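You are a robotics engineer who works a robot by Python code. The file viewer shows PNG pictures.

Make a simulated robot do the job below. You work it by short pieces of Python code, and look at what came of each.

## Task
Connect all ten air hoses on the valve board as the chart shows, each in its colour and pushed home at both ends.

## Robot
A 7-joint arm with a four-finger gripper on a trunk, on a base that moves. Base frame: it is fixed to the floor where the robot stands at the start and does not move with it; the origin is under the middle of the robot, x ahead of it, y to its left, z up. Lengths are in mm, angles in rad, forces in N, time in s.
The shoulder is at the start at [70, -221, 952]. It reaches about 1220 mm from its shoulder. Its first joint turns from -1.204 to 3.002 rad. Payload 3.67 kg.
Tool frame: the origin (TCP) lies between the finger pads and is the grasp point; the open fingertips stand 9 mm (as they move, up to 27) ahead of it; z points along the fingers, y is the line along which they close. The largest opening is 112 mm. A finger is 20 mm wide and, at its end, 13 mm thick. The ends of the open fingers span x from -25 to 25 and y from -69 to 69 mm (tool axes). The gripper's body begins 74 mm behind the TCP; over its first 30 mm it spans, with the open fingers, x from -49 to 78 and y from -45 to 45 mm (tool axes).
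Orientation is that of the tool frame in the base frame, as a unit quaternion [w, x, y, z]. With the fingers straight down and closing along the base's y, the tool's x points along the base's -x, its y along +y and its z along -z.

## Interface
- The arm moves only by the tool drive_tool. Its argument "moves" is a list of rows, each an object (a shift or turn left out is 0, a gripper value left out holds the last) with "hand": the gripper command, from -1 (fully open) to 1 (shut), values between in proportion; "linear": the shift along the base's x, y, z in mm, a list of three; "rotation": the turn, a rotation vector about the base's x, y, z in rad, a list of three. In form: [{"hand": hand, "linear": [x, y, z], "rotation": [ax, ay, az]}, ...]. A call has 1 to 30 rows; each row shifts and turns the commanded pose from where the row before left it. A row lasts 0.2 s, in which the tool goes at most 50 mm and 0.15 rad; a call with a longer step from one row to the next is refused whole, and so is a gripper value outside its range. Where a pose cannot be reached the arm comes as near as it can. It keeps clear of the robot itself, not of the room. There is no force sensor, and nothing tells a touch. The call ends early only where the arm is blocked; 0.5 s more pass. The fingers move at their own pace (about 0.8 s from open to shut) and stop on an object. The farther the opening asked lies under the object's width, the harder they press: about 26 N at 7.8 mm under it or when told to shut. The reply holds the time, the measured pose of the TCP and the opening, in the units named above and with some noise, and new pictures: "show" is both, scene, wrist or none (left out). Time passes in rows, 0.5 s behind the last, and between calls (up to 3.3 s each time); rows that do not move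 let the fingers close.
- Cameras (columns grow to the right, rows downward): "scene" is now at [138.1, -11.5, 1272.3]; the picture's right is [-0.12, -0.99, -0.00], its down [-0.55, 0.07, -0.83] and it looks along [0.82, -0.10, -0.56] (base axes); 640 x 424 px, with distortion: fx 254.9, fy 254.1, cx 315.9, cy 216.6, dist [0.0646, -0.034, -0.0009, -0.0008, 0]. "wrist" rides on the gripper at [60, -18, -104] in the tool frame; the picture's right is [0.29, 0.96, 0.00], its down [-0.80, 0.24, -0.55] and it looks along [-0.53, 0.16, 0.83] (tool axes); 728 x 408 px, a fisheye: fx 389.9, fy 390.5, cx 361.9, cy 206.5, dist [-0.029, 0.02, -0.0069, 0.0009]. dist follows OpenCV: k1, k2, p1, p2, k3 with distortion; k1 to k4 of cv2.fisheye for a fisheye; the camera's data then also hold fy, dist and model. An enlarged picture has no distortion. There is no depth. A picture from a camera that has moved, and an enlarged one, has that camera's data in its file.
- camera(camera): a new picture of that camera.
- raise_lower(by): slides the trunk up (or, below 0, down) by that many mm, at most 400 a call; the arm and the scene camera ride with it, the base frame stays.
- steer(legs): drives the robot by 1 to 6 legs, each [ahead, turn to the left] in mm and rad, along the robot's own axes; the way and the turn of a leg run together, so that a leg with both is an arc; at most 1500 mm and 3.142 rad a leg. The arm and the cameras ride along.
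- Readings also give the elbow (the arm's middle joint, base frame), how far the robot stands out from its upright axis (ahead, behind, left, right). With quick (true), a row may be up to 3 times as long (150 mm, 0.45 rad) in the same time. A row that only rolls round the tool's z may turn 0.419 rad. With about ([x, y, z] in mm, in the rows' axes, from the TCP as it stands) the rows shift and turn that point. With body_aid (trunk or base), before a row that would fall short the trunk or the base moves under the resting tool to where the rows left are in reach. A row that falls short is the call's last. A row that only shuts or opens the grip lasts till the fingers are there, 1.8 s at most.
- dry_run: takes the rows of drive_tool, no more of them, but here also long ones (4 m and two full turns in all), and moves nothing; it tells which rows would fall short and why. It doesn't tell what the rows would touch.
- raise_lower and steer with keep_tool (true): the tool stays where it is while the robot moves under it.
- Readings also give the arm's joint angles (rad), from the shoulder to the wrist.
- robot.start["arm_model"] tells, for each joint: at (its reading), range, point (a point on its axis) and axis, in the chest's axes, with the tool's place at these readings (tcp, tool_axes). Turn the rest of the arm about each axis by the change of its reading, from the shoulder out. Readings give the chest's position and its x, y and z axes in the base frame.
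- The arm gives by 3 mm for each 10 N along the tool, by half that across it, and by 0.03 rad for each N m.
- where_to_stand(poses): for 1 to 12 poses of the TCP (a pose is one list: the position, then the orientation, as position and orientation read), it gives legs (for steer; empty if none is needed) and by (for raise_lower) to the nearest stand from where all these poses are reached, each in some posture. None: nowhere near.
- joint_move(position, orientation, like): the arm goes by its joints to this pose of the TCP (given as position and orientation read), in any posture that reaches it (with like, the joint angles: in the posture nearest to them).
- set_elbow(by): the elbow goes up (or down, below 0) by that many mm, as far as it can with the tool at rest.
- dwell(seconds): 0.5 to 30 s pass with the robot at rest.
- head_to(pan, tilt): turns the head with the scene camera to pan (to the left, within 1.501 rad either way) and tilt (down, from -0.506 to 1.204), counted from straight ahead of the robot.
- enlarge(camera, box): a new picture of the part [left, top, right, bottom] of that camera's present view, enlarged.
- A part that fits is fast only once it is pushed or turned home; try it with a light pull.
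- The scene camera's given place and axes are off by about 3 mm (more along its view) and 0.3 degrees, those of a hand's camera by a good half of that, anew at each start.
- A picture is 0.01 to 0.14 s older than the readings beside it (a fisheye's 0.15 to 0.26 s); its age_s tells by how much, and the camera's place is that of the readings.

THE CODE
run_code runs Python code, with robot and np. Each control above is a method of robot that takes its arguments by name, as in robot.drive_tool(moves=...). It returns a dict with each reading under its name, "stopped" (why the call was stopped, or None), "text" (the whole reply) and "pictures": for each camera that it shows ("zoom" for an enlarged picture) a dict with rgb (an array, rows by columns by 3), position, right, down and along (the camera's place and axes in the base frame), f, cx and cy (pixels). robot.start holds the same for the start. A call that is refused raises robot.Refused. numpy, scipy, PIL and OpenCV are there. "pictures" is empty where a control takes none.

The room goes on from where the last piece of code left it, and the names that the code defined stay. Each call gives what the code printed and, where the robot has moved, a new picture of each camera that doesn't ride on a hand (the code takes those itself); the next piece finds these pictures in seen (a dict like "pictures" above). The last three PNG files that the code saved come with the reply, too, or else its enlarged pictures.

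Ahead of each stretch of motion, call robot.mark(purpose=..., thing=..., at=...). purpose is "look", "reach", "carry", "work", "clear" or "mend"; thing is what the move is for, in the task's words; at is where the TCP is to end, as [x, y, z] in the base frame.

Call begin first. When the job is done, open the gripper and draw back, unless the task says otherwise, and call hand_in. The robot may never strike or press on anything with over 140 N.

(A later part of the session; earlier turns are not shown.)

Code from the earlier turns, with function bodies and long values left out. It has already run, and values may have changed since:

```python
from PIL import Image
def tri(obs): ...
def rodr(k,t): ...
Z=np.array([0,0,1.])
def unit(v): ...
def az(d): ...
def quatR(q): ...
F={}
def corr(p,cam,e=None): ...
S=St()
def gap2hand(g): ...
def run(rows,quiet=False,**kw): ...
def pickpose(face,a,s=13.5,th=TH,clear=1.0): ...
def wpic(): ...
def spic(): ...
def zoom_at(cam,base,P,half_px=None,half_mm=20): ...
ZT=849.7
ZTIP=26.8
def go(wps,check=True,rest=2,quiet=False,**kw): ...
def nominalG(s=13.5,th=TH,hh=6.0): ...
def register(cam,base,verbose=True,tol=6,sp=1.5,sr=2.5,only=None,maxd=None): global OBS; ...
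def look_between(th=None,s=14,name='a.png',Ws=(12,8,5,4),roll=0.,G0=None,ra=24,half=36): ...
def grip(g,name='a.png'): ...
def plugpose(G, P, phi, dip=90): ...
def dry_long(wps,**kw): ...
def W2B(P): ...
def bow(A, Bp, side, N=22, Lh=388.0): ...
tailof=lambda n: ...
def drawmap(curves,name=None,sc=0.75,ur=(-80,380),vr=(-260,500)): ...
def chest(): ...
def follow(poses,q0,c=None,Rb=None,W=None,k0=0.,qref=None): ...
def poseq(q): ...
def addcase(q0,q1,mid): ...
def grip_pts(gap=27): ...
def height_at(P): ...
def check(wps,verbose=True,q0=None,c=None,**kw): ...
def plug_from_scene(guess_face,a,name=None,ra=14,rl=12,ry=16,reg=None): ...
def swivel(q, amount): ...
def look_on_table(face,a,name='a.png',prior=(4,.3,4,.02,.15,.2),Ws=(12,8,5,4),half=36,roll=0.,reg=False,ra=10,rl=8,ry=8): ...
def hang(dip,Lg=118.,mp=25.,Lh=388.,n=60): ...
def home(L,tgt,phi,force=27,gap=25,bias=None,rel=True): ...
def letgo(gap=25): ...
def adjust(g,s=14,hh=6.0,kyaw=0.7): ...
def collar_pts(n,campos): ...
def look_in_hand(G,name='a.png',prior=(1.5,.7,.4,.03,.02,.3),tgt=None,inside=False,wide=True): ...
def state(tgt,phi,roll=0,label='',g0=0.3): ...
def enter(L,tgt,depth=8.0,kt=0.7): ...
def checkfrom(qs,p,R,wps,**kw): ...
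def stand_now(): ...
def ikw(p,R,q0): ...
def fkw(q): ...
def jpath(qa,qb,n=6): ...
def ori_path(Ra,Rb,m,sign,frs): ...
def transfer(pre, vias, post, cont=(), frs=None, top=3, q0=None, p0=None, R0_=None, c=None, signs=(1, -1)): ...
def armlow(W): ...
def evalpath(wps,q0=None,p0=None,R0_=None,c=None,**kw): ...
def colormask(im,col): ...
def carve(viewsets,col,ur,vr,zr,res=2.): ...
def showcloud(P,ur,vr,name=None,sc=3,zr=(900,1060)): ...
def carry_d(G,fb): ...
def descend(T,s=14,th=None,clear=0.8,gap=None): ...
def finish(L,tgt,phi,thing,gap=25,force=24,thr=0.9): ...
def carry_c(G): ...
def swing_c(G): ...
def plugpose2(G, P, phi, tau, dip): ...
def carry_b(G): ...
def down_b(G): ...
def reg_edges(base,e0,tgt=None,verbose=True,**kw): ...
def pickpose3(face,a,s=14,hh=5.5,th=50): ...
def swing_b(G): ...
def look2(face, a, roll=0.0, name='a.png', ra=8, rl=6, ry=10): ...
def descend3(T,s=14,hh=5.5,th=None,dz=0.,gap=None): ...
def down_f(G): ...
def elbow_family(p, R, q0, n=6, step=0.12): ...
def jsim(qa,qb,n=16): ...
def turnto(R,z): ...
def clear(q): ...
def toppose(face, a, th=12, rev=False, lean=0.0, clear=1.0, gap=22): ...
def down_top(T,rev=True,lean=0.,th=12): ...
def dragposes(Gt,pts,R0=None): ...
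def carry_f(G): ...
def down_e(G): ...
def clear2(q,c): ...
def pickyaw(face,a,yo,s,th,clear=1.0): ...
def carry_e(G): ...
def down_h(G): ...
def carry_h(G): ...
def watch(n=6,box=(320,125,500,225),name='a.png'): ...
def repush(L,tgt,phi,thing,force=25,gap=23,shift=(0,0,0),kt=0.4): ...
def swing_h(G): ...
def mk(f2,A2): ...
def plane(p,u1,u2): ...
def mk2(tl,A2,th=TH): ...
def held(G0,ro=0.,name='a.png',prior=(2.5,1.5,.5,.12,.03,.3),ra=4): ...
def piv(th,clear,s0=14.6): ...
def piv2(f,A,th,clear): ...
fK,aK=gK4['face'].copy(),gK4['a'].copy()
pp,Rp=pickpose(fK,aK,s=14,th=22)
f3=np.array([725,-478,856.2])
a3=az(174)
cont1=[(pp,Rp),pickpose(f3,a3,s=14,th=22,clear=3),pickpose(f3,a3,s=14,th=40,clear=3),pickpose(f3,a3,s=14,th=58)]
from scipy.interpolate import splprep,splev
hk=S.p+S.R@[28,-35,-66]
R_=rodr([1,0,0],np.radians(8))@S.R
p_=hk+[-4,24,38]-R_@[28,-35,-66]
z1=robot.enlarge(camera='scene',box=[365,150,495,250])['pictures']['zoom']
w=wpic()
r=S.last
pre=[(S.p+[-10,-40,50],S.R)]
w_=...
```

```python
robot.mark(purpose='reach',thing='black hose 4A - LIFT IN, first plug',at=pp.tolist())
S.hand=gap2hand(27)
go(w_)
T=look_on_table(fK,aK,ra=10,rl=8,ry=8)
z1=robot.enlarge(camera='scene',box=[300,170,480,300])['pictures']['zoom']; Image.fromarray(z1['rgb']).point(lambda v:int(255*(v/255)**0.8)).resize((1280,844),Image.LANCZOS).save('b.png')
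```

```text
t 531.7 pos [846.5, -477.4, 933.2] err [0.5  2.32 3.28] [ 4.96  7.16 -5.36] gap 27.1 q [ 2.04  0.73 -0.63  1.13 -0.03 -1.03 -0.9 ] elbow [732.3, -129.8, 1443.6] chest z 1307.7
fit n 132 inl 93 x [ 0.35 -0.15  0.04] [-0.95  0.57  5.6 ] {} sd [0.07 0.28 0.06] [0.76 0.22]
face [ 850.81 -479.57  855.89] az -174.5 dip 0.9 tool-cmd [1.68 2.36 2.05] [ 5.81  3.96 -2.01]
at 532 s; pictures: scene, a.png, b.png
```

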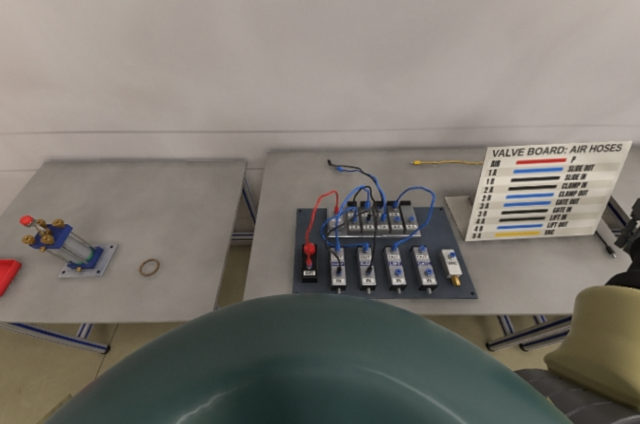

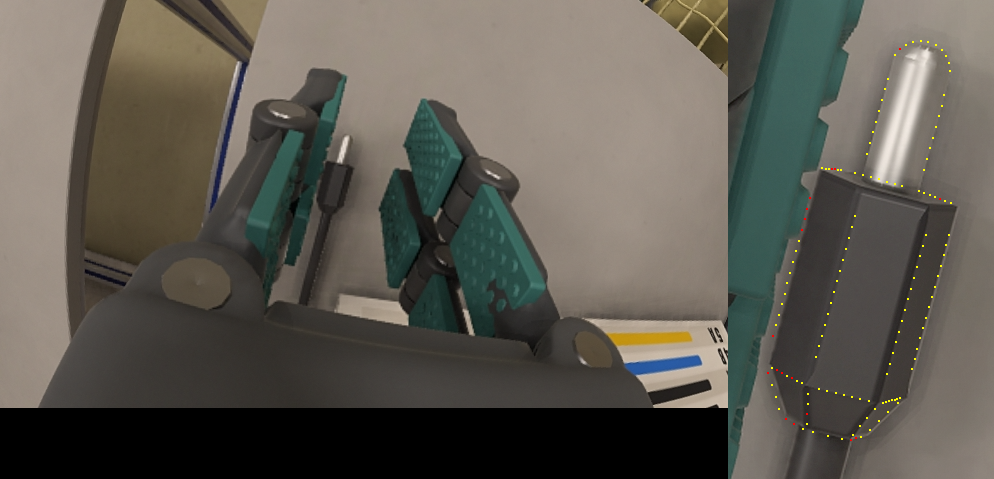

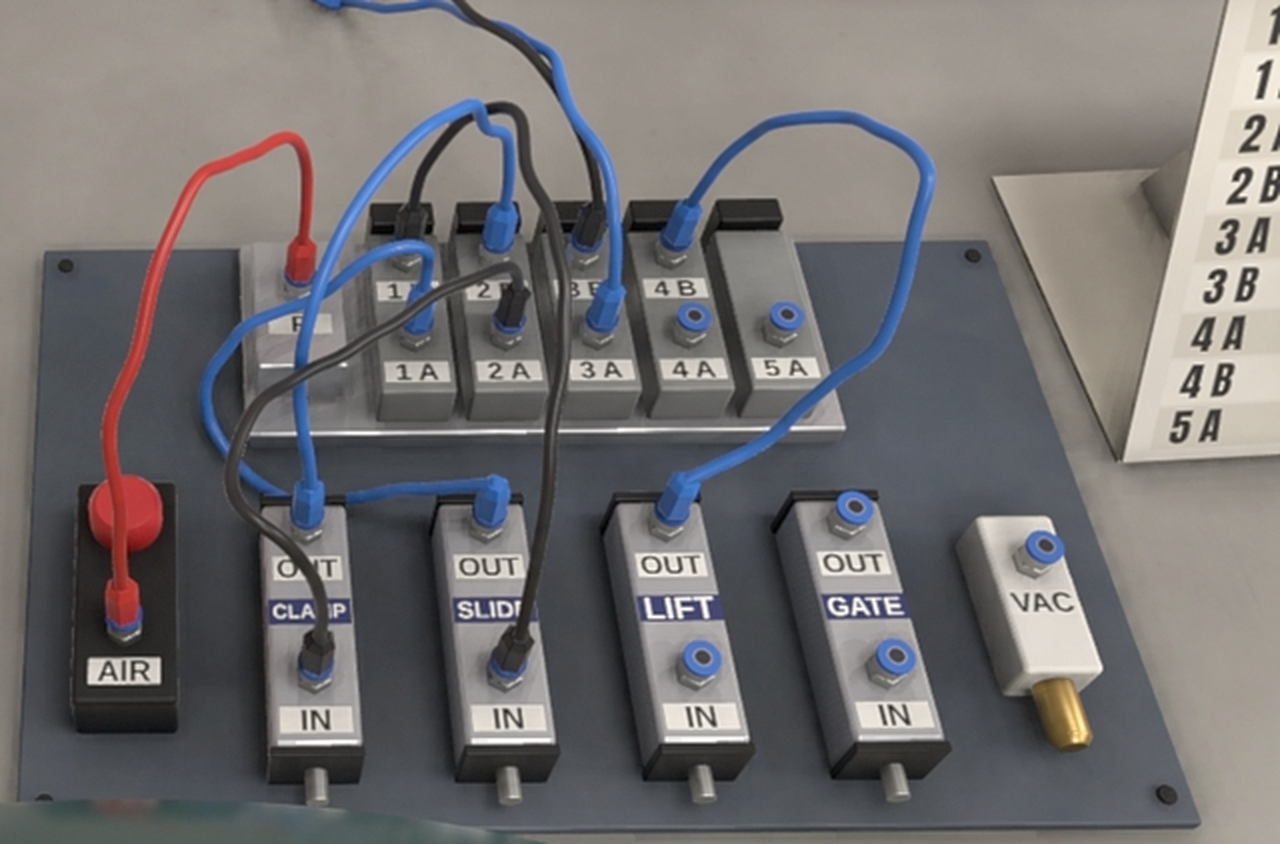

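```python
G58=nominalG(14,57,5.7)
c1_,q1,i1=evalpath(cont1); print(i1,q1[-1])
RR={'R1':[((712,-478,880),174,2),((590,-455,915),165,8),((590,-320,950),125,18),((650,-120,1010),120,38),((740,50,1090),145,62),((850,170,1080),172,84),((874,189,1000),180,90)],
    'R2':[((712,-478,880),174,2),((600,-455,915),168,8),((610,-320,950),140,18),((670,-120,1010),140,38),((750,50,1090),160,62),((850,170,1080),176,84),((874,189,1000),180,90)],
    'R3':[((712,-478,880),174,2),((610,-455,915),170,8),((640,-320,960),160,22),((690,-120,1020),165,42),((770,50,1090),175,64),((860,170,1080),180,84),((874,189,1000),180,90)]}
for k,v in RR.items():
    ws=[plugpose(G58,*x) for x in v+[(F['4A']+[0,0,24],180,90)]]; c2,q2,i2=evalpath(ws,q1[-1],*cont1[-1]); print(k,i2,q2[-1])
q4A=q2[-1]; P4A=ws[-1]
G52=nominalG(14,52,5.7)
for f_,A_ in (((720,-130),255),((740,-120),240),((700,-110),265),((720,-130),285),((720,-130),320),((720,-130),360),((720,-130),215)):
    f_=np.array([*f_,856.2]); pk=pickpose(f_,az(A_),s=14,th=52)
    sw=[pk]+[plugpose(G52,*x) for x in [(f_+[0,10,50],A_,8),((700,0,1020),(A_+276)/2,50),((695,150,1040),276,84),((695,195,985),276.5,90),(F['LIFT IN']+[0,0,24],276.5,90)]]
    print(f_,A_); w2=transfer([(P4A[0]+[0,0,130],P4A[1])],[(780,20,1120)],[(pk[0]+[0,0,90],pk[1]),(pk[0]+[0,0,45],pk[1])],cont=[sw],top=1,q0=q4A,p0=P4A[0],R0_=P4A[1])
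```

```text
{'rows': 10, 'miss': 0.1, 'chart': 39, 'low': 79, 'mar': 0.44, 'dq': 0.16, 'elbow': [757, -149, 1280]} [ 1.6   0.73 -0.6   0.84 -0.08 -1.57 -0.75]
R1 {'rows': 27, 'miss': 12.8, 'chart': 55, 'low': 98, 'mar': 0.0, 'dq': 0.18, 'elbow': [748, 36, 1608]} [ 2.32  0.35  0.1   2.46  0.32  0.77 -0.48]
R2 {'rows': 25, 'miss': 10.0, 'chart': 55, 'low': 97, 'mar': 0.0, 'dq': 0.19, 'elbow': [749, 49, 1612]} [ 2.32  0.32  0.08  2.46  0.3   0.76 -0.44]
R3 {'rows': 24, 'miss': 0.1, 'chart': 55, 'low': 97, 'mar': 0.01, 'dq': 0.19, 'elbow': [750, 60, 1615]} [ 2.32  0.3   0.07  2.46  0.28  0.75 -0.41]
[ 720.  -130.   856.2] 255
579 -1 [-0.21  0.26 -0.94] [ 1.81 -0.4  -0.72  2.25 -0.48 -0.08 -0.7 ] {'rows': 22, 'miss': 5.4, 'chart': 126, 'low': 42, 'mar': 0.0, 'dq': 0.2, 'elbow': [805, 403, 1397]} []
[ 740.  -120.   856.2] 240
92 -1 [-0.09 -0.13 -0.99] [ 1.9  -0.29 -0.64  2.11 -0.24 -0.4  -0.84] {'rows': 18, 'miss': 0.1, 'chart': 87, 'low': 51, 'mar': 0.0, 'dq': 0.21, 'elbow': [817, 352, 1442]} [{'rows': 17, 'miss': 0.1, 'chart': 71, 'low': 17, 'mar': 0.03, 'dq': 0.16, 'elbow': [590, -243, 1507]}]
[ 700.  -110.   856.2] 265
687 1 None [2.11 1.09 0.26 2.36 1.03 1.76 3.  ] {'rows': 38, 'miss': 35.8, 'chart': 157, 'low': 43, 'mar': 0.0, 'dq': 0.15, 'elbow': [628, -257, 1397]} []
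[ 720.  -130.   856.2] 285
599 1 [ 0.22 -0.65 -0.73] [ 2.25  0.95 -0.03  2.44  0.74  1.56  3.  ] {'rows': 36, 'miss': 7.3, 'chart': 166, 'low': 54, 'mar': 0.0, 'dq': 0.17, 'elbow': [651, -222, 1460]} []
[ 720.  -130.   856.2] 320
721 -1 [-0.24 -0.32 -0.92] [ 1.53 -0.28 -0.85  2.51  0.03  1.36 -1.88] {'rows': 27, 'miss': 52.1, 'chart': 182, 'low': 33, 'mar': 0.0, 'dq': 0.23, 'elbow': [837, 346, 1263]} []
[ 720.  -130.   856.2] 360
190 1 [-0.17 -0.   -0.99] [ 2.39  0.8  -0.8   2.42  2.27 -1.2  -0.21] {'rows': 32, 'miss': 0.1, 'chart': 185, 'low': 144, 'mar': 0.0, 'dq': 0.26, 'elbow': [641, -193, 1531]} [{'rows': 20, 'miss': 23.0, 'chart': 181, 'low': 109, 'mar': 0.0, 'dq': 0.19, 'elbow': [607, -221, 1526]}]
[ 720.  -130.   856.2] 215
112 -1 [-0.38 -0.27 -0.88] [ 1.95 -0.08 -0.61  1.97 -0.12 -0.72 -0.77] {'rows': 18, 'miss': 0.1, 'chart': 45, 'low': 56, 'mar': 0.0, 'dq': 0.21, 'elbow': [836, 245, 1469]} [{'rows': 19, 'miss': 0.1, 'chart': 29, 'low': 22, 'mar': 0.02, 'dq': 0.16, 'elbow': [592, -240, 1509]}]
at 532 s; pictures: none, as the robot has not moved
```

```python
descend(T,s=14,th=22,clear=1.2,gap=23)
run([{'hand':1.0},{'hand':1.0}],quiet=True)
G=held(nominalG(14,22,5.3),prior=(2.5,.7,.5,.05,.03,.3)); print(S.last['finger_gap'])
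```

```text
t 533.2 pos [849.7, -481.3, 884.5] err [-0.29  0.55  1.43] [4.92 2.96 1.86] gap 22.8 q [ 1.92  0.77 -0.55  1.04 -0.01 -1.02 -0.89] elbow [733.0, -143.9, 1397.8] chest z 1306.4
fit n 74 inl 65 x [-0.27 -0.75  0.11] [-1.34 -0.18 -4.41] {} sd [0.12 0.52 0.12] [0.89 0.32]
s 13.1 hh 4.6 y 0.1 th 23.3 C2 under 32.8 base face [ 851.62 -480.26  853.66] a [-0.99 -0.1  -0.03]
14.9
at 534 s; pictures: scene, a.png
```

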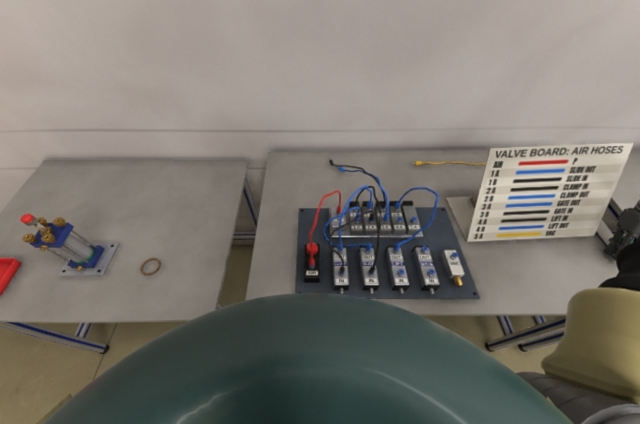

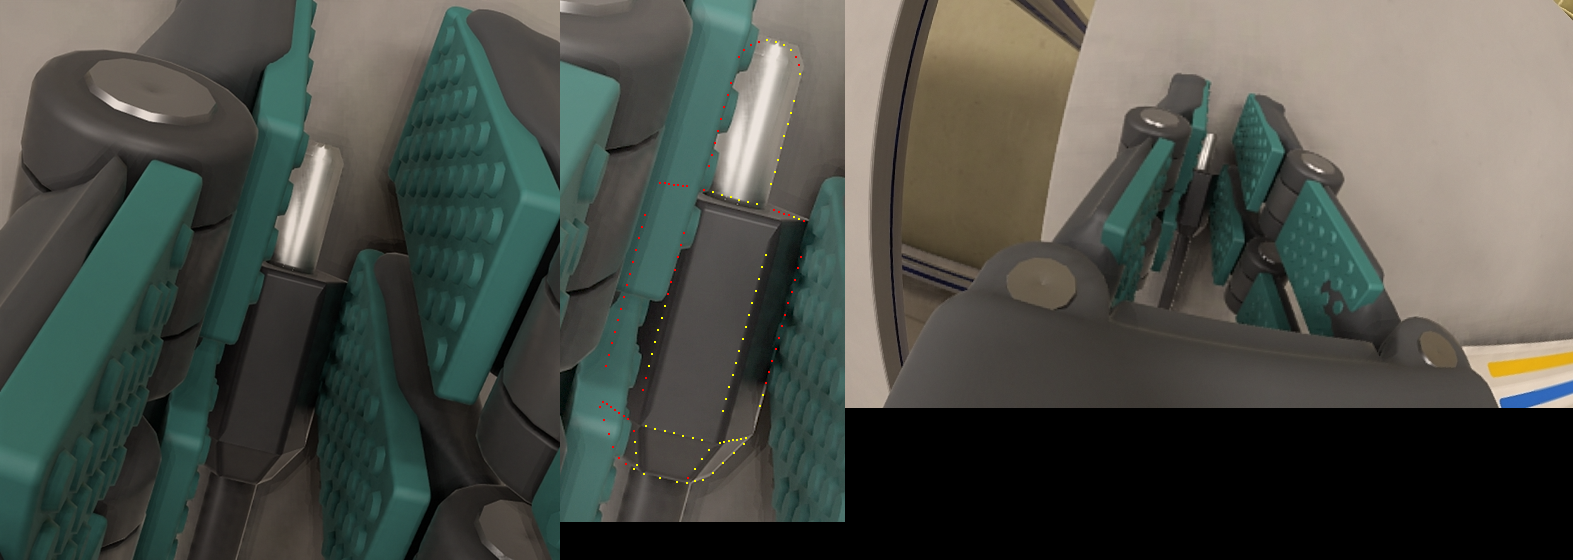

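```python
zc=(S.p+S.R@[-25,0,ZTIP])[2]-ZT-1.2; print(zc)
robot.mark(purpose='carry',thing='black hose 4A - LIFT IN, draw it clear of the chart',at=pickpose(f3,a3,s=13.5,th=22)[0].tolist())
go([pickpose(fK*.8+f3*.2,az(183),s=13.3,th=22,clear=5+zc),pickpose(fK*.2+f3*.8,az(177),s=13.3,th=22,clear=5+zc),pickpose(f3,az(176),s=13.3,th=22,clear=1.6+zc)],rest=0,quiet=True)
run([{'hand':gap2hand(24)}],quiet=True); a3=az(176)
robot.mark(purpose='reach',thing='black hose 4A - LIFT IN, slanted grip',at=pickpose(f3,a3,s=14,th=58)[0].tolist())
go([pickpose(f3,a3,s=14,th=40,clear=4+zc),pickpose(f3,a3,s=14,th=58,clear=2.5+zc)],rest=2)
TH=58; g=look_between(s=14,ra=10)
```

```text
-2.0018327467721067
t 539.1 pos [748.1, -477.8, 888.1] err [-0.32  1.84  2.5 ] [-0.54 -0.8  -5.4 ] gap 23.9 q [ 1.62  0.72 -0.61  0.88 -0.1  -1.54 -0.76] elbow [759.6, -123.8, 1293.0] chest z 1306.7
fit n 153 inl 128 x [ 1.42 -3.09 -0.13] [0.92 0.87 3.51] {} sd [0.39 0.67 0.13] [0.57 0.2 ]
s 16.4  axis over C1 2.5  y -1.2  th 57.1  yaw -3.1  C2 under face 10.6  C1 z 852.1
at 539 s; pictures: scene, a.png
```

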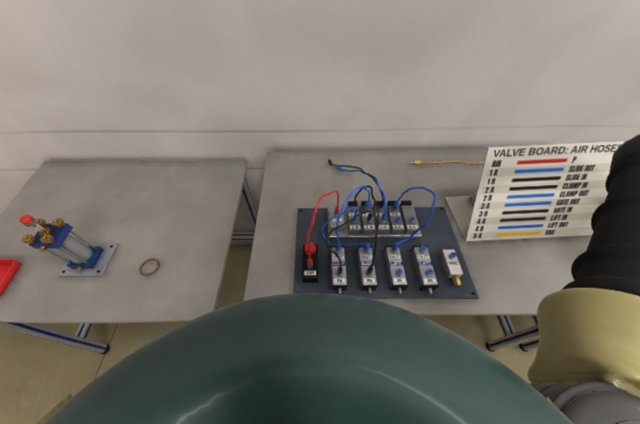

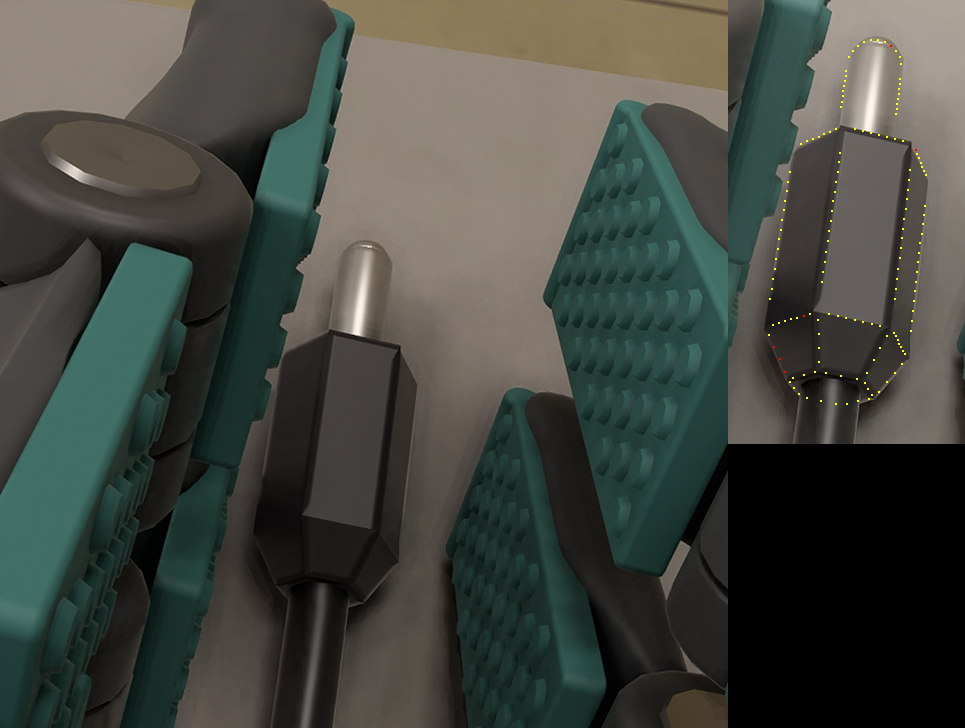

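```python
g['hh']=3.9; g['s']=15.4
adjust(g,14,5.8)
g['face']=nominalG(14,57.5,5.5)['face']; g['a']=nominalG(14,57.5,5.5)['a']
G=grip(g)
```

```text
t 540.6 pos [747.1, -479.4, 885.7] err [0.19 1.36 1.98] [-0.54 -0.8  -5.4 ] gap 23.9 q [ 1.6   0.73 -0.6   0.85 -0.1  -1.54 -0.77] elbow [756.7, -130.4, 1286.0] chest z 1304.4
t 541.3 pos [746.7, -479.4, 885.5] err [-0.21  1.36  1.78] [ 1.21 -0.86 -6.37] gap 15.4 q [ 1.6   0.73 -0.6   0.85 -0.1  -1.55 -0.77] elbow [753.7, -129.0, 1286.6] chest z 1304.4
fit n 91 inl 79 x [-0.22 -0.   -0.07] [-0.96  0.84 -0.32] {} sd [0.24 0.46 0.1 ] [0.56 0.23]
s 13.2 hh 5.5 y -0.3 th 58.5 C2 under 13.0
at 541 s; pictures: scene, a.png
```

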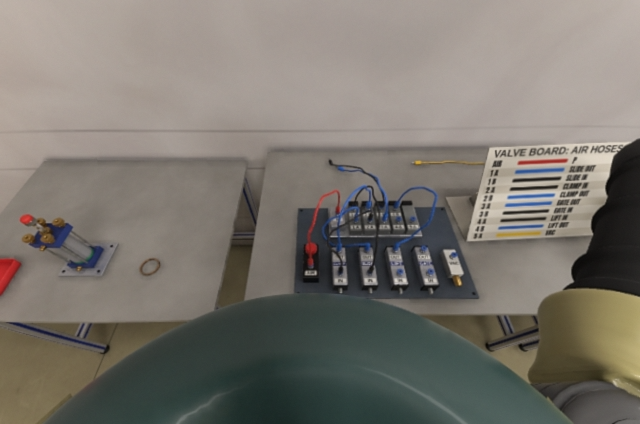

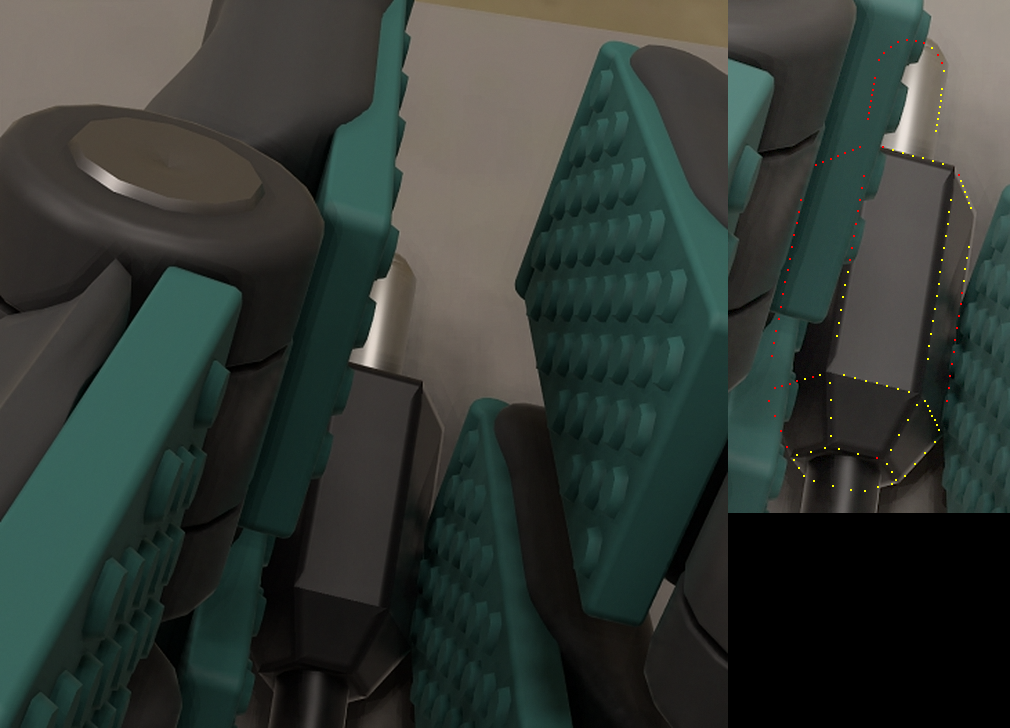

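```python
G['face']=G['face']*[1,0,1]; G['a']=unit(G['a']*[1,0,1])
for v in ([((705,-478,880),175,2),((585,-462,925),170,9),((585,-350,970),163,20),((615,-235,1000),163,30),((690,-90,1035),167,45),((775,60,1095),175,66),((860,170,1085),180,84),((874,189,1000),180,90)],
          [((705,-478,880),175,2),((595,-462,920),170,8),((600,-350,960),163,20),((630,-220,995),163,32),((700,-80,1030),167,46),((785,60,1090),175,66),((865,170,1080),180,84),((874,189,1000),180,90)]):
    ws=[plugpose(G,*x) for x in v+[(F['4A']+[0,0,24],180,90)]]; c2,q2,i2=evalpath(ws); print(i2,q2[-1],dry_long(ws)); print(np.round(q2[::3],2))
```

```text
{'rows': 25, 'miss': 0.1, 'chart': 50, 'low': 91, 'mar': 0.02, 'dq': 0.19, 'elbow': [744, 60, 1619]} [ 2.34  0.31  0.06  2.45  0.29  0.71 -0.43] (27, 1, 'every row is in reach')
[[ 1.65  0.73 -0.62  0.91 -0.1  -1.51 -0.77]
 [ 1.96  0.72 -0.82  1.3  -0.11 -1.25 -0.78]
 [ 2.24  0.6  -0.95  1.7  -0.01 -1.02 -0.74]
 [ 2.43  0.41 -0.93  2.03  0.09 -0.8  -0.69]
 [ 2.58  0.24 -0.79  2.25  0.19 -0.6  -0.64]
 [ 2.74  0.11 -0.57  2.41  0.3  -0.38 -0.59]
 [ 2.82  0.09 -0.27  2.49  0.42 -0.06 -0.54]
 [ 2.6   0.23 -0.    2.5   0.39  0.46 -0.47]
 [ 2.34  0.31  0.06  2.45  0.29  0.71 -0.43]]
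{'rows': 24, 'miss': 0.1, 'chart': 50, 'low': 92, 'mar': 0.02, 'dq': 0.2, 'elbow': [744, 63, 1620]} [ 2.34  0.3   0.06  2.45  0.29  0.71 -0.42] (27, 1, 'every row is in reach')
[[ 1.66  0.73 -0.62  0.91 -0.1  -1.51 -0.77]
 [ 1.96  0.72 -0.82  1.31 -0.1  -1.25 -0.78]
 [ 2.25  0.57 -0.93  1.73  0.01 -1.   -0.71]
 [ 2.45  0.38 -0.89  2.06  0.11 -0.75 -0.67]
 [ 2.59  0.22 -0.73  2.28  0.21 -0.55 -0.61]
 [ 2.76  0.1  -0.5   2.42  0.32 -0.33 -0.57]
 [ 2.78  0.12 -0.18  2.48  0.42  0.06 -0.51]
 [ 2.47  0.27  0.04  2.48  0.34  0.61 -0.44]]
at 541 s; pictures: scene
```

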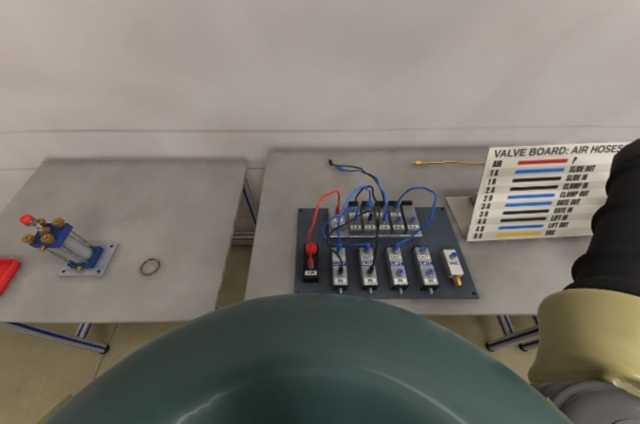

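```python
v=[((705,-478,880),175,2),((585,-462,925),170,9),((585,-350,970),163,20),((615,-235,1000),163,30),((690,-90,1035),167,45),((775,60,1095),175,66),((860,170,1085),180,84),((874,189,1000),180,90)]
ws=[plugpose(G,*x) for x in v+[(F['4A']+[0,0,24],180,90)]]
s0=spic()
robot.mark(purpose='carry',thing='black hose 4A - LIFT IN',at=ws[-1][0].tolist())
go(ws[:4],v=34,rest=1)
z1=robot.enlarge(camera='scene',box=[450,130,640,320])['pictures']['zoom']; Image.fromarray(z1['rgb']).point(lambda v:int(255*(v/255)**0.8)).resize((1280,844),Image.LANCZOS).save('b.png')
w=wpic(); Image.fromarray(w['rgb']).save('a.png')
```

```text
t 545.3 pos [618.8, -234.4, 1037.4] err [-0.97  2.06  0.14] [ 6.21 -0.83 -5.29] gap 15.4 q [ 2.43  0.41 -0.93  2.02  0.1  -0.81 -0.7 ] elbow [692.4, -10.4, 1643.4] chest z 1304.4
at 546 s; pictures: scene, b.png, a.png
```

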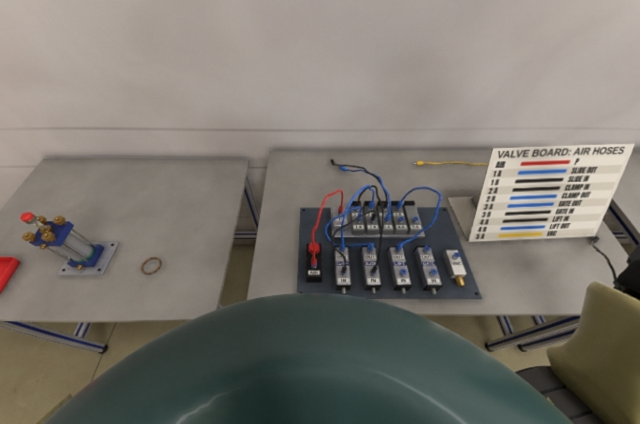

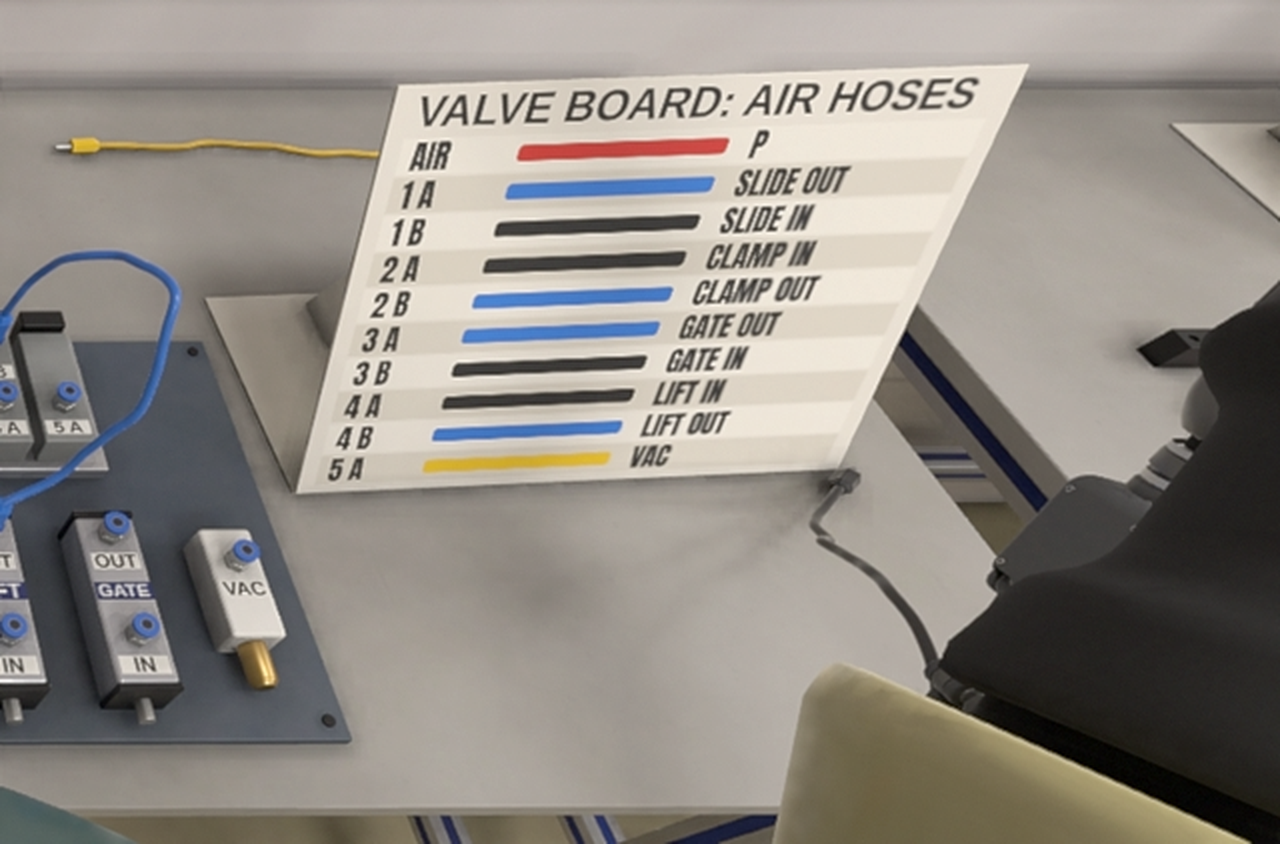

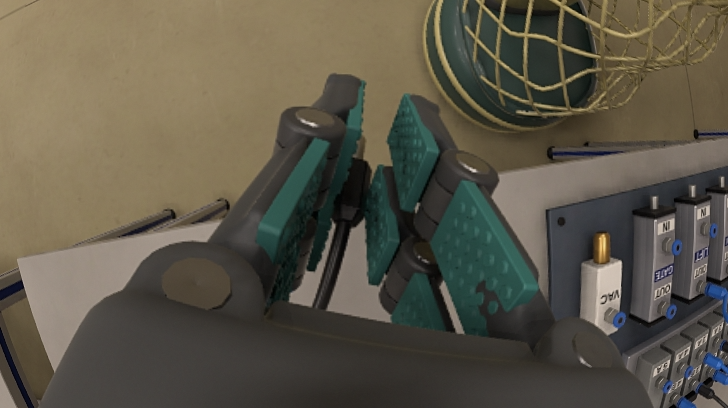

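```python
s=spic(); y=zoom_at('scene',s,np.array([925,-462,855.]),half_px=12); Image.fromarray(y['rgb']).point(lambda v:int(255*(v/255)**0.7)).save('a.png')
```

```text
at 546 s; pictures: a.png
```

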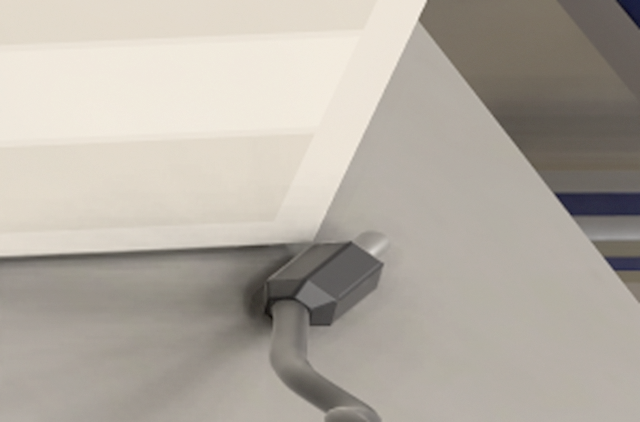

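```python
go(ws[4:],v=38)
L=look_in_hand(G,tgt='4A',prior=(1.5,1.2,.5,.05,.05,.3))
z1=robot.enlarge(camera='scene',box=[350,160,560,320])['pictures']['zoom']; Image.fromarray(z1['rgb']).point(lambda v:int(255*(v/255)**0.8)).resize((1280,844),Image.LANCZOS).save('b.png')
```

```text
t 550.5 pos [844.4, 193.2, 970.5] err [-0.49  3.73  3.67] [ 7.16 -0.63  4.1 ] gap 15.4 q [ 2.35  0.36  0.06  2.45  0.28  0.7  -0.47] elbow [733.2, 52.5, 1621.6] chest z 1304.6
edges ['1A 23/31', '1B 19/23', '2A 31/33', '2B 11/15', '3A 22/24', '3B 0/0', '4A 16/18', '5A 51/55'] e [-0.29  1.8   0.53 -1.23  0.14  1.83]
fit n 73 inl 58 x [ 0.38 -0.61  0.09] [ 0.99 -0.47  0.38] {} sd [0.32 0.57 0.12] [0.67 0.23]
holes 1 tool-cmd [-0.3   4.16  4.41] [ 8.15 -1.06  5.45] | tilt [-0.93 -0.01] th 57.5
tip - hole [-0.03  4.52 15.86] face above collar 28.06
at 551 s; pictures: scene, a.png, b.png
```

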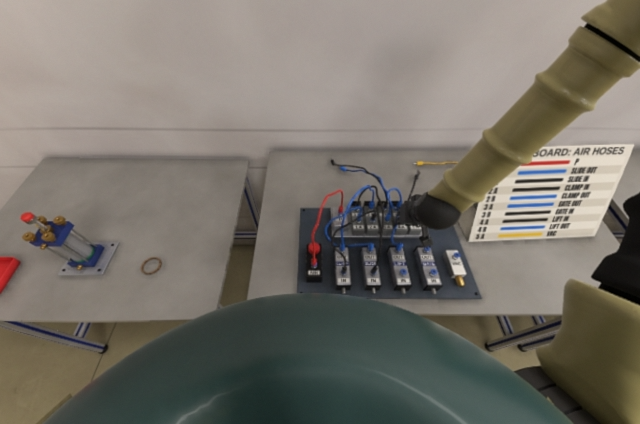

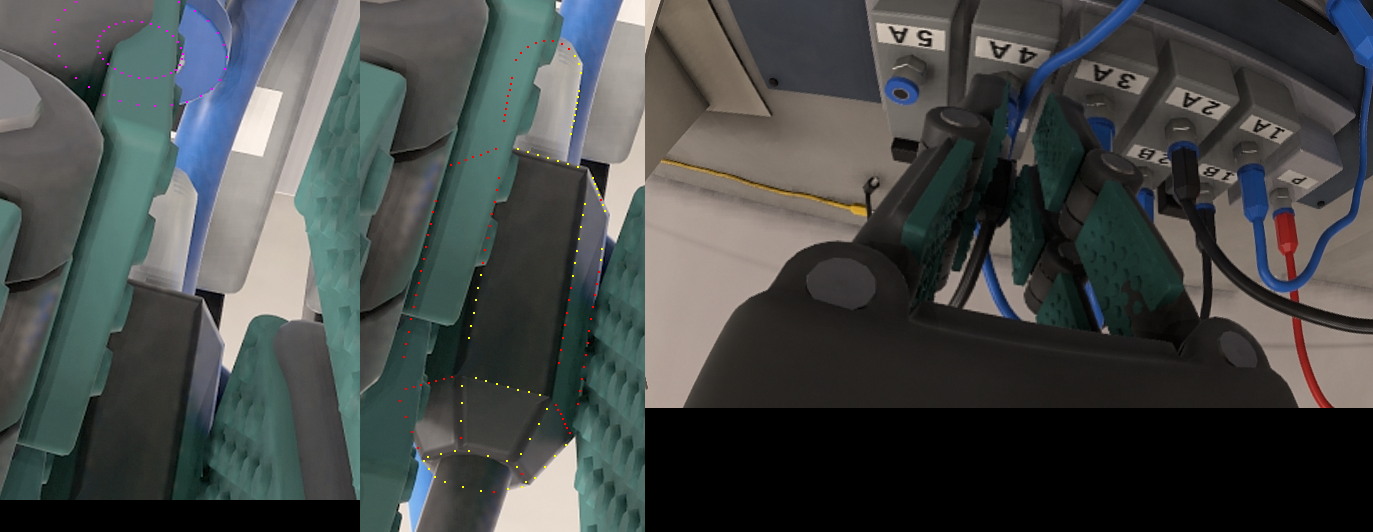

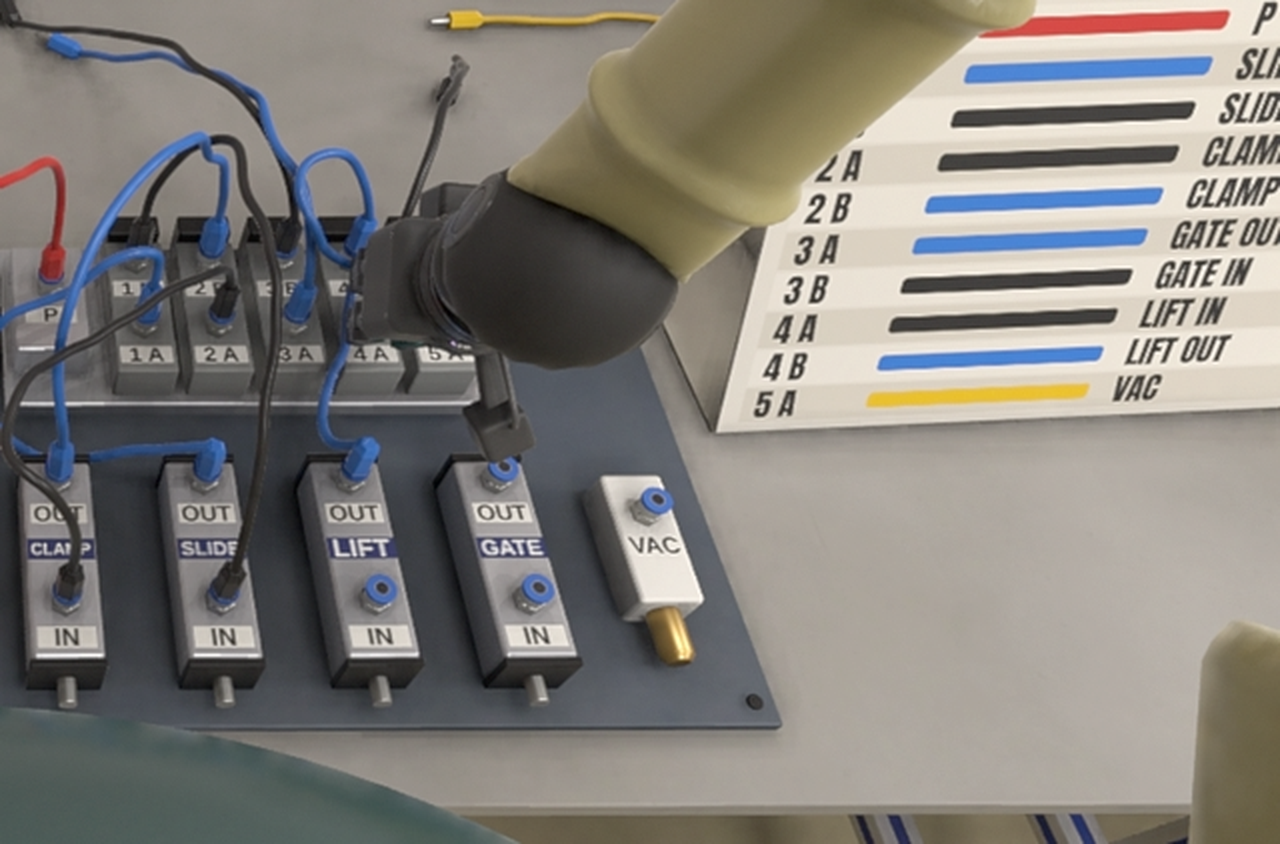

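```python
s=spic(); es=register('scene',s); y=zoom_at('scene',s,np.array([860,205,950.]),half_px=36); cy=corr(y,'s',es)
w=wpic(); z=robot.enlarge(camera='wrist',box=[260,0,560,330])['pictures']['zoom']; cz=corr(z,'w',L['e'])
Image.fromarray(y['rgb']).point(lambda v:int(255*(v/255)**0.7)).resize((1280,844),Image.LANCZOS).save('a.png'); Image.fromarray(z['rgb']).point(lambda v:int(255*(v/255)**0.7)).save('b.png')
```

```text
reg scene 3 ['LIFT IN', 'GATE IN', 'VAC'] e [ 0.58  0.09 -0.17  0.3  -0.24  0.9 ] rms 0.35
at 551 s; pictures: a.png, b.png
```

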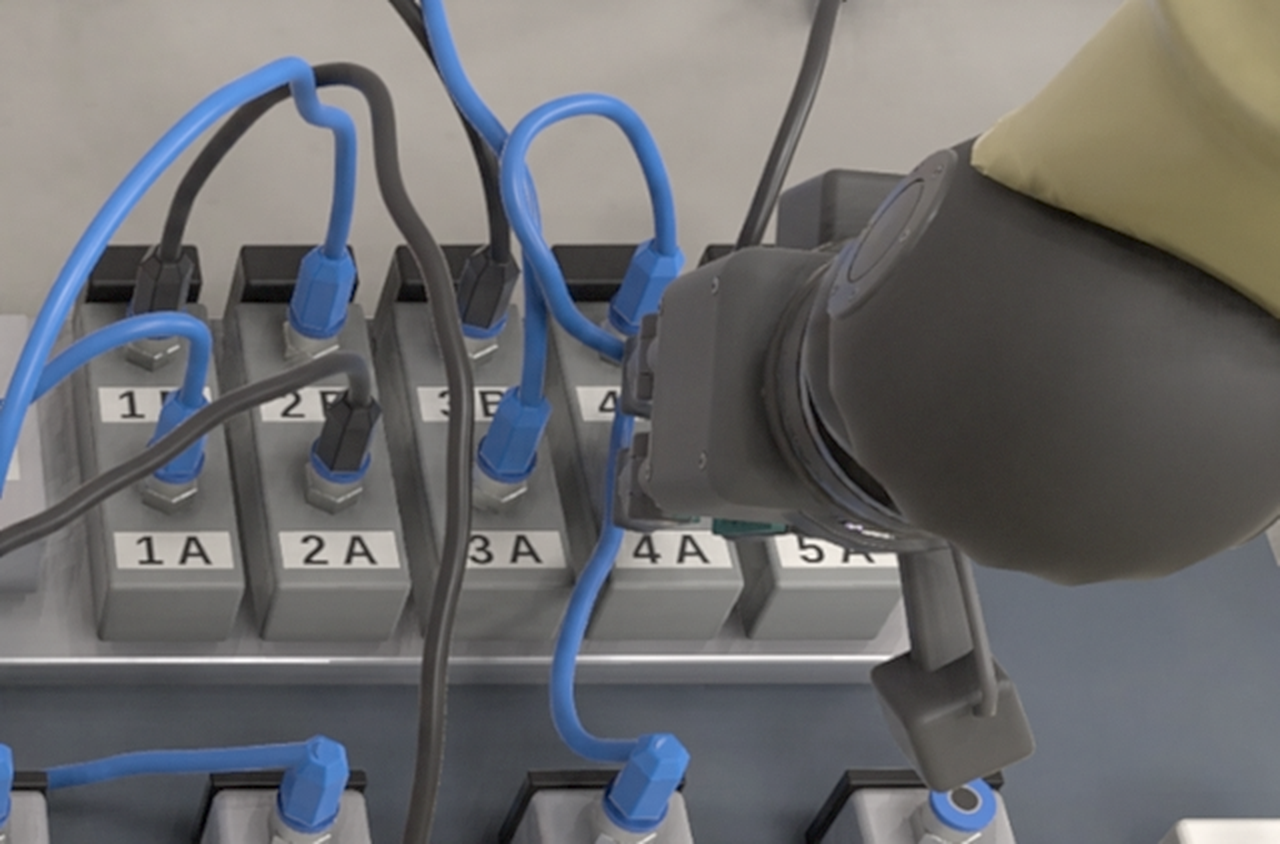

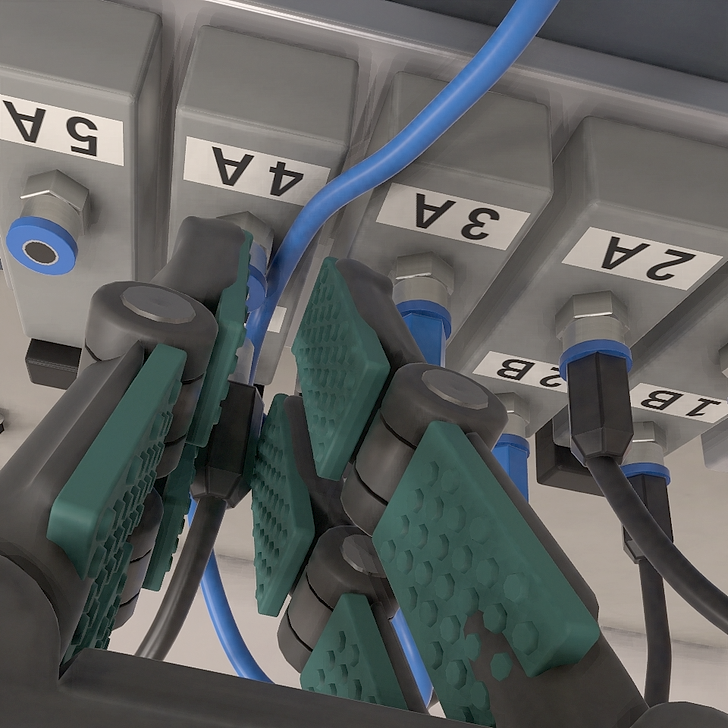

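```python
def curve(pts,n=300):
    tck,u_=splprep(np.array(pts,float).T,s=0,k=2); return np.array(splev(np.linspace(0,1,n),tck)).T
SP=curve([(635,748),(590,748),(565,720),(565,660),(585,595),(608,545),(615,480),(622,410),(632,375),(615,350),(575,325),(545,275),(515,190),(525,135),(590,105),(640,140),(665,240)])/2
for u in ((535,0),(490,65),(440,115),(390,160),(335,193),(305,225),(280,275),(262,320),(252,350),(197,520),(210,580),(230,640),(255,678)):
    b=sorted([(tri([(cy,p_),(cz,u)])+(p_,)) for p_ in SP],key=lambda o:o[1][0])[:40]; seen_=[]
    for X,res,p_ in b:
        if res[0]<0.6 and all(np.linalg.norm(p_-q)>25 for q in seen_): seen_.append(p_); print(u,(p_*2).round(),X.round(1),'rel 4A',(X-F['4A']).round(1),'tool',(L['tR'].T@(X-L['tp'])).round())
```

```text
(535, 0) [560. 698.] [801.  220.8 904.6] rel 4A [-73.7  31.3 -15.3] tool [72. 27. 34.]
(490, 65) [565. 659.] [812.  219.3 906.8] rel 4A [-62.7  29.9 -13. ] tool [61. 25. 38.]
(440, 115) [574. 625.] [823.8 216.2 906.5] rel 4A [-50.9  26.7 -13.4] tool [52. 22. 44.]
(390, 160) [589. 586.] [836.  211.6 907.5] rel 4A [-38.7  22.1 -12.3] tool [41. 17. 50.]
(335, 193) [607. 548.] [850.8 205.  904.7] rel 4A [-23.8  15.6 -15.2] tool [30. 11. 60.]
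(305, 225) [613. 514.] [863.2 202.2 903.9] rel 4A [-11.5  12.7 -16. ] tool [19.  8. 67.]
(280, 275) [616. 463.] [878.9 201.2 906.9] rel 4A [  4.2  11.7 -13. ] tool [ 5.  7. 73.]
(262, 320) [620. 415.] [891.1 200.6 912.9] rel 4A [16.4 11.1 -7. ] tool [-9.  6. 74.]
(252, 350) [630. 390.] [894.  199.8 921. ] rel 4A [19.3 10.3  1.1] tool [-16.   5.  69.]
(197, 520) [600. 108.] [985.6 205.6 936.6] rel 4A [110.9  16.1  16.7] tool [-102.   11.  103.]
(197, 520) [666. 219.] [924.6 197.6 959.8] rel 4A [49.9  8.2 39.9] tool [-62.   3.  52.]
(210, 580) [627. 126.] [949.8 208.4 968.4] rel 4A [75.2 19.  48.5] tool [-88.  14.  58.]
(210, 580) [663. 189.] [919.9 203.4 977.2] rel 4A [45.2 14.  57.3] tool [-67.   9.  34.]
(230, 640) [646. 148.] [921.2 211.6 991.4] rel 4A [46.5 22.1 71.5] tool [-76.  18.  23.]
(255, 678) [665. 198.] [ 892.6  212.4 1004.4] rel 4A [17.9 22.9 84.5] tool [-58.  19.  -3.]
(255, 678) [620. 119.] [923.7 220.3 999.2] rel 4A [49.  30.8 79.3] tool [-82.  26.  18.]
at 551 s; pictures: none, as the robot has not moved
```

```python
G=dict(L['g']); dR=rodr(Z,np.radians(8)); tip_t=G['face']+G['a']*12.2
p1=S.p+F['4A']+[0,0,20-12.2]-dR@L['tR']@tip_t-L['tp']
go([(p1,dR@S.R)],v=12,w=0.07,acc=6)
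L=look_in_hand(G,tgt='4A',prior=(1.5,1.2,.5,.05,.05,.3))
```

```text
t 551.9 pos [844.6, 182.8, 960.7] err [-0.66  2.02  1.94] [ 0.99 -4.13 -2.08] gap 15.4 q [ 2.34  0.42  0.02  2.44  0.15  0.67 -0.55] elbow [733.1, 22.1, 1607.9] chest z 1303.3
edges ['SLIDE OUT 21/32', '1A 28/34', '2A 24/31', '2B 0/0', '4A 27/35', '5A 47/55'] e [-0.81  0.63  0.01  1.91 -0.47  2.27]
fit n 75 inl 66 x [ 0.14 -0.32  0.01] [-0.21 -0.08 -0.05] {} sd [0.28 0.54 0.11] [0.62 0.23]
holes 1 tool-cmd [-1.96  2.85  3.65] [ 0.7  -0.24  1.7 ] | tilt [-0.68 -0.62] th 57.7
tip - hole [-1.23 -1.66  6.87] face above collar 19.07
at 552 s; pictures: scene, a.png
```

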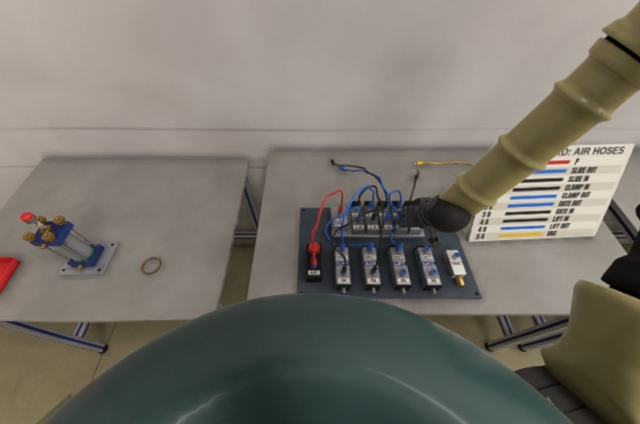

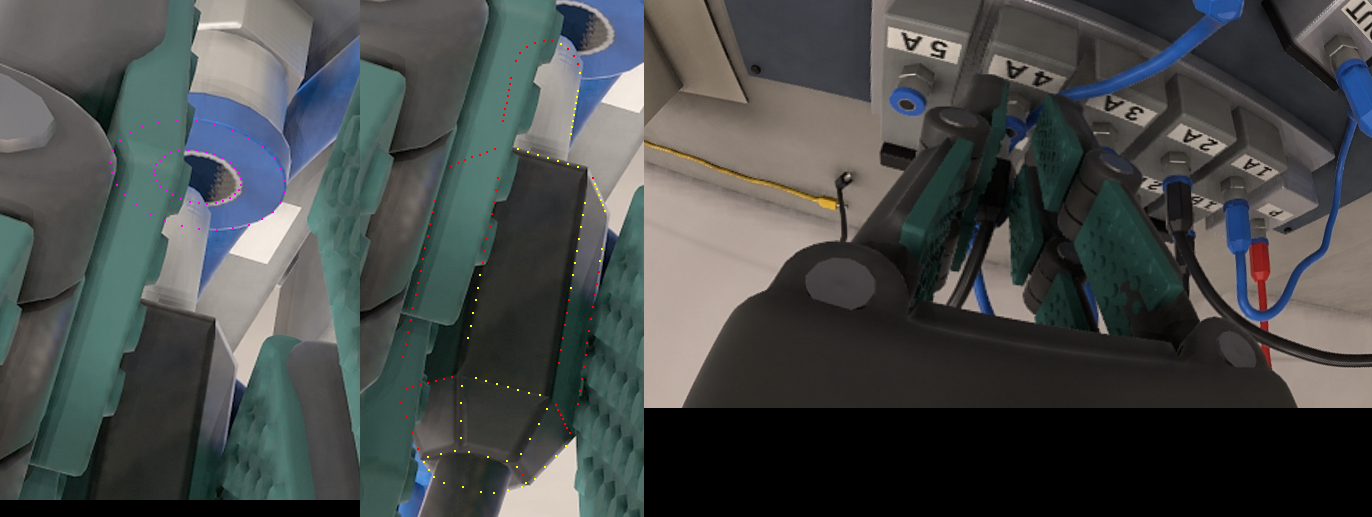

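```python
G=dict(L['g']); robot.mark(purpose='work',thing='black hose 4A - LIFT IN, push the plug home',at=(S.p-[0,0,19]).tolist())
enter(L,'4A'); L=look_in_hand(G,tgt='4A',inside=True)
```

```text
t 553.4 pos [846.3, 185.8, 950.1] err [-0.19  3.37  2.41] [ 3.57 -1.47  2.74] gap 15.4 q [ 2.31  0.42  0.03  2.43  0.14  0.68 -0.55] elbow [739.1, 23.3, 1598.6] chest z 1303.5
edges ['1A 29/34', '2A 23/32', '2B 0/0', '4A 30/32', '5A 31/60'] e [-0.54  0.42  0.58 -0.34  0.46  1.26]
fit n 67 inl 58 x [ 0.06 -0.13 -0.05] [ 0.02 -0.09  0.25] {} sd [0.27 0.48 0.11] [0.63 0.3 ]
holes 1 tool-cmd [-0.89  2.78  3.59] [ 4.82 -2.89  2.34] | tilt [-0.54 -0.47] th 57.7
tip - hole [ 1.29  0.03 -4.22] face above collar 7.98
at 554 s; pictures: scene, a.png
```

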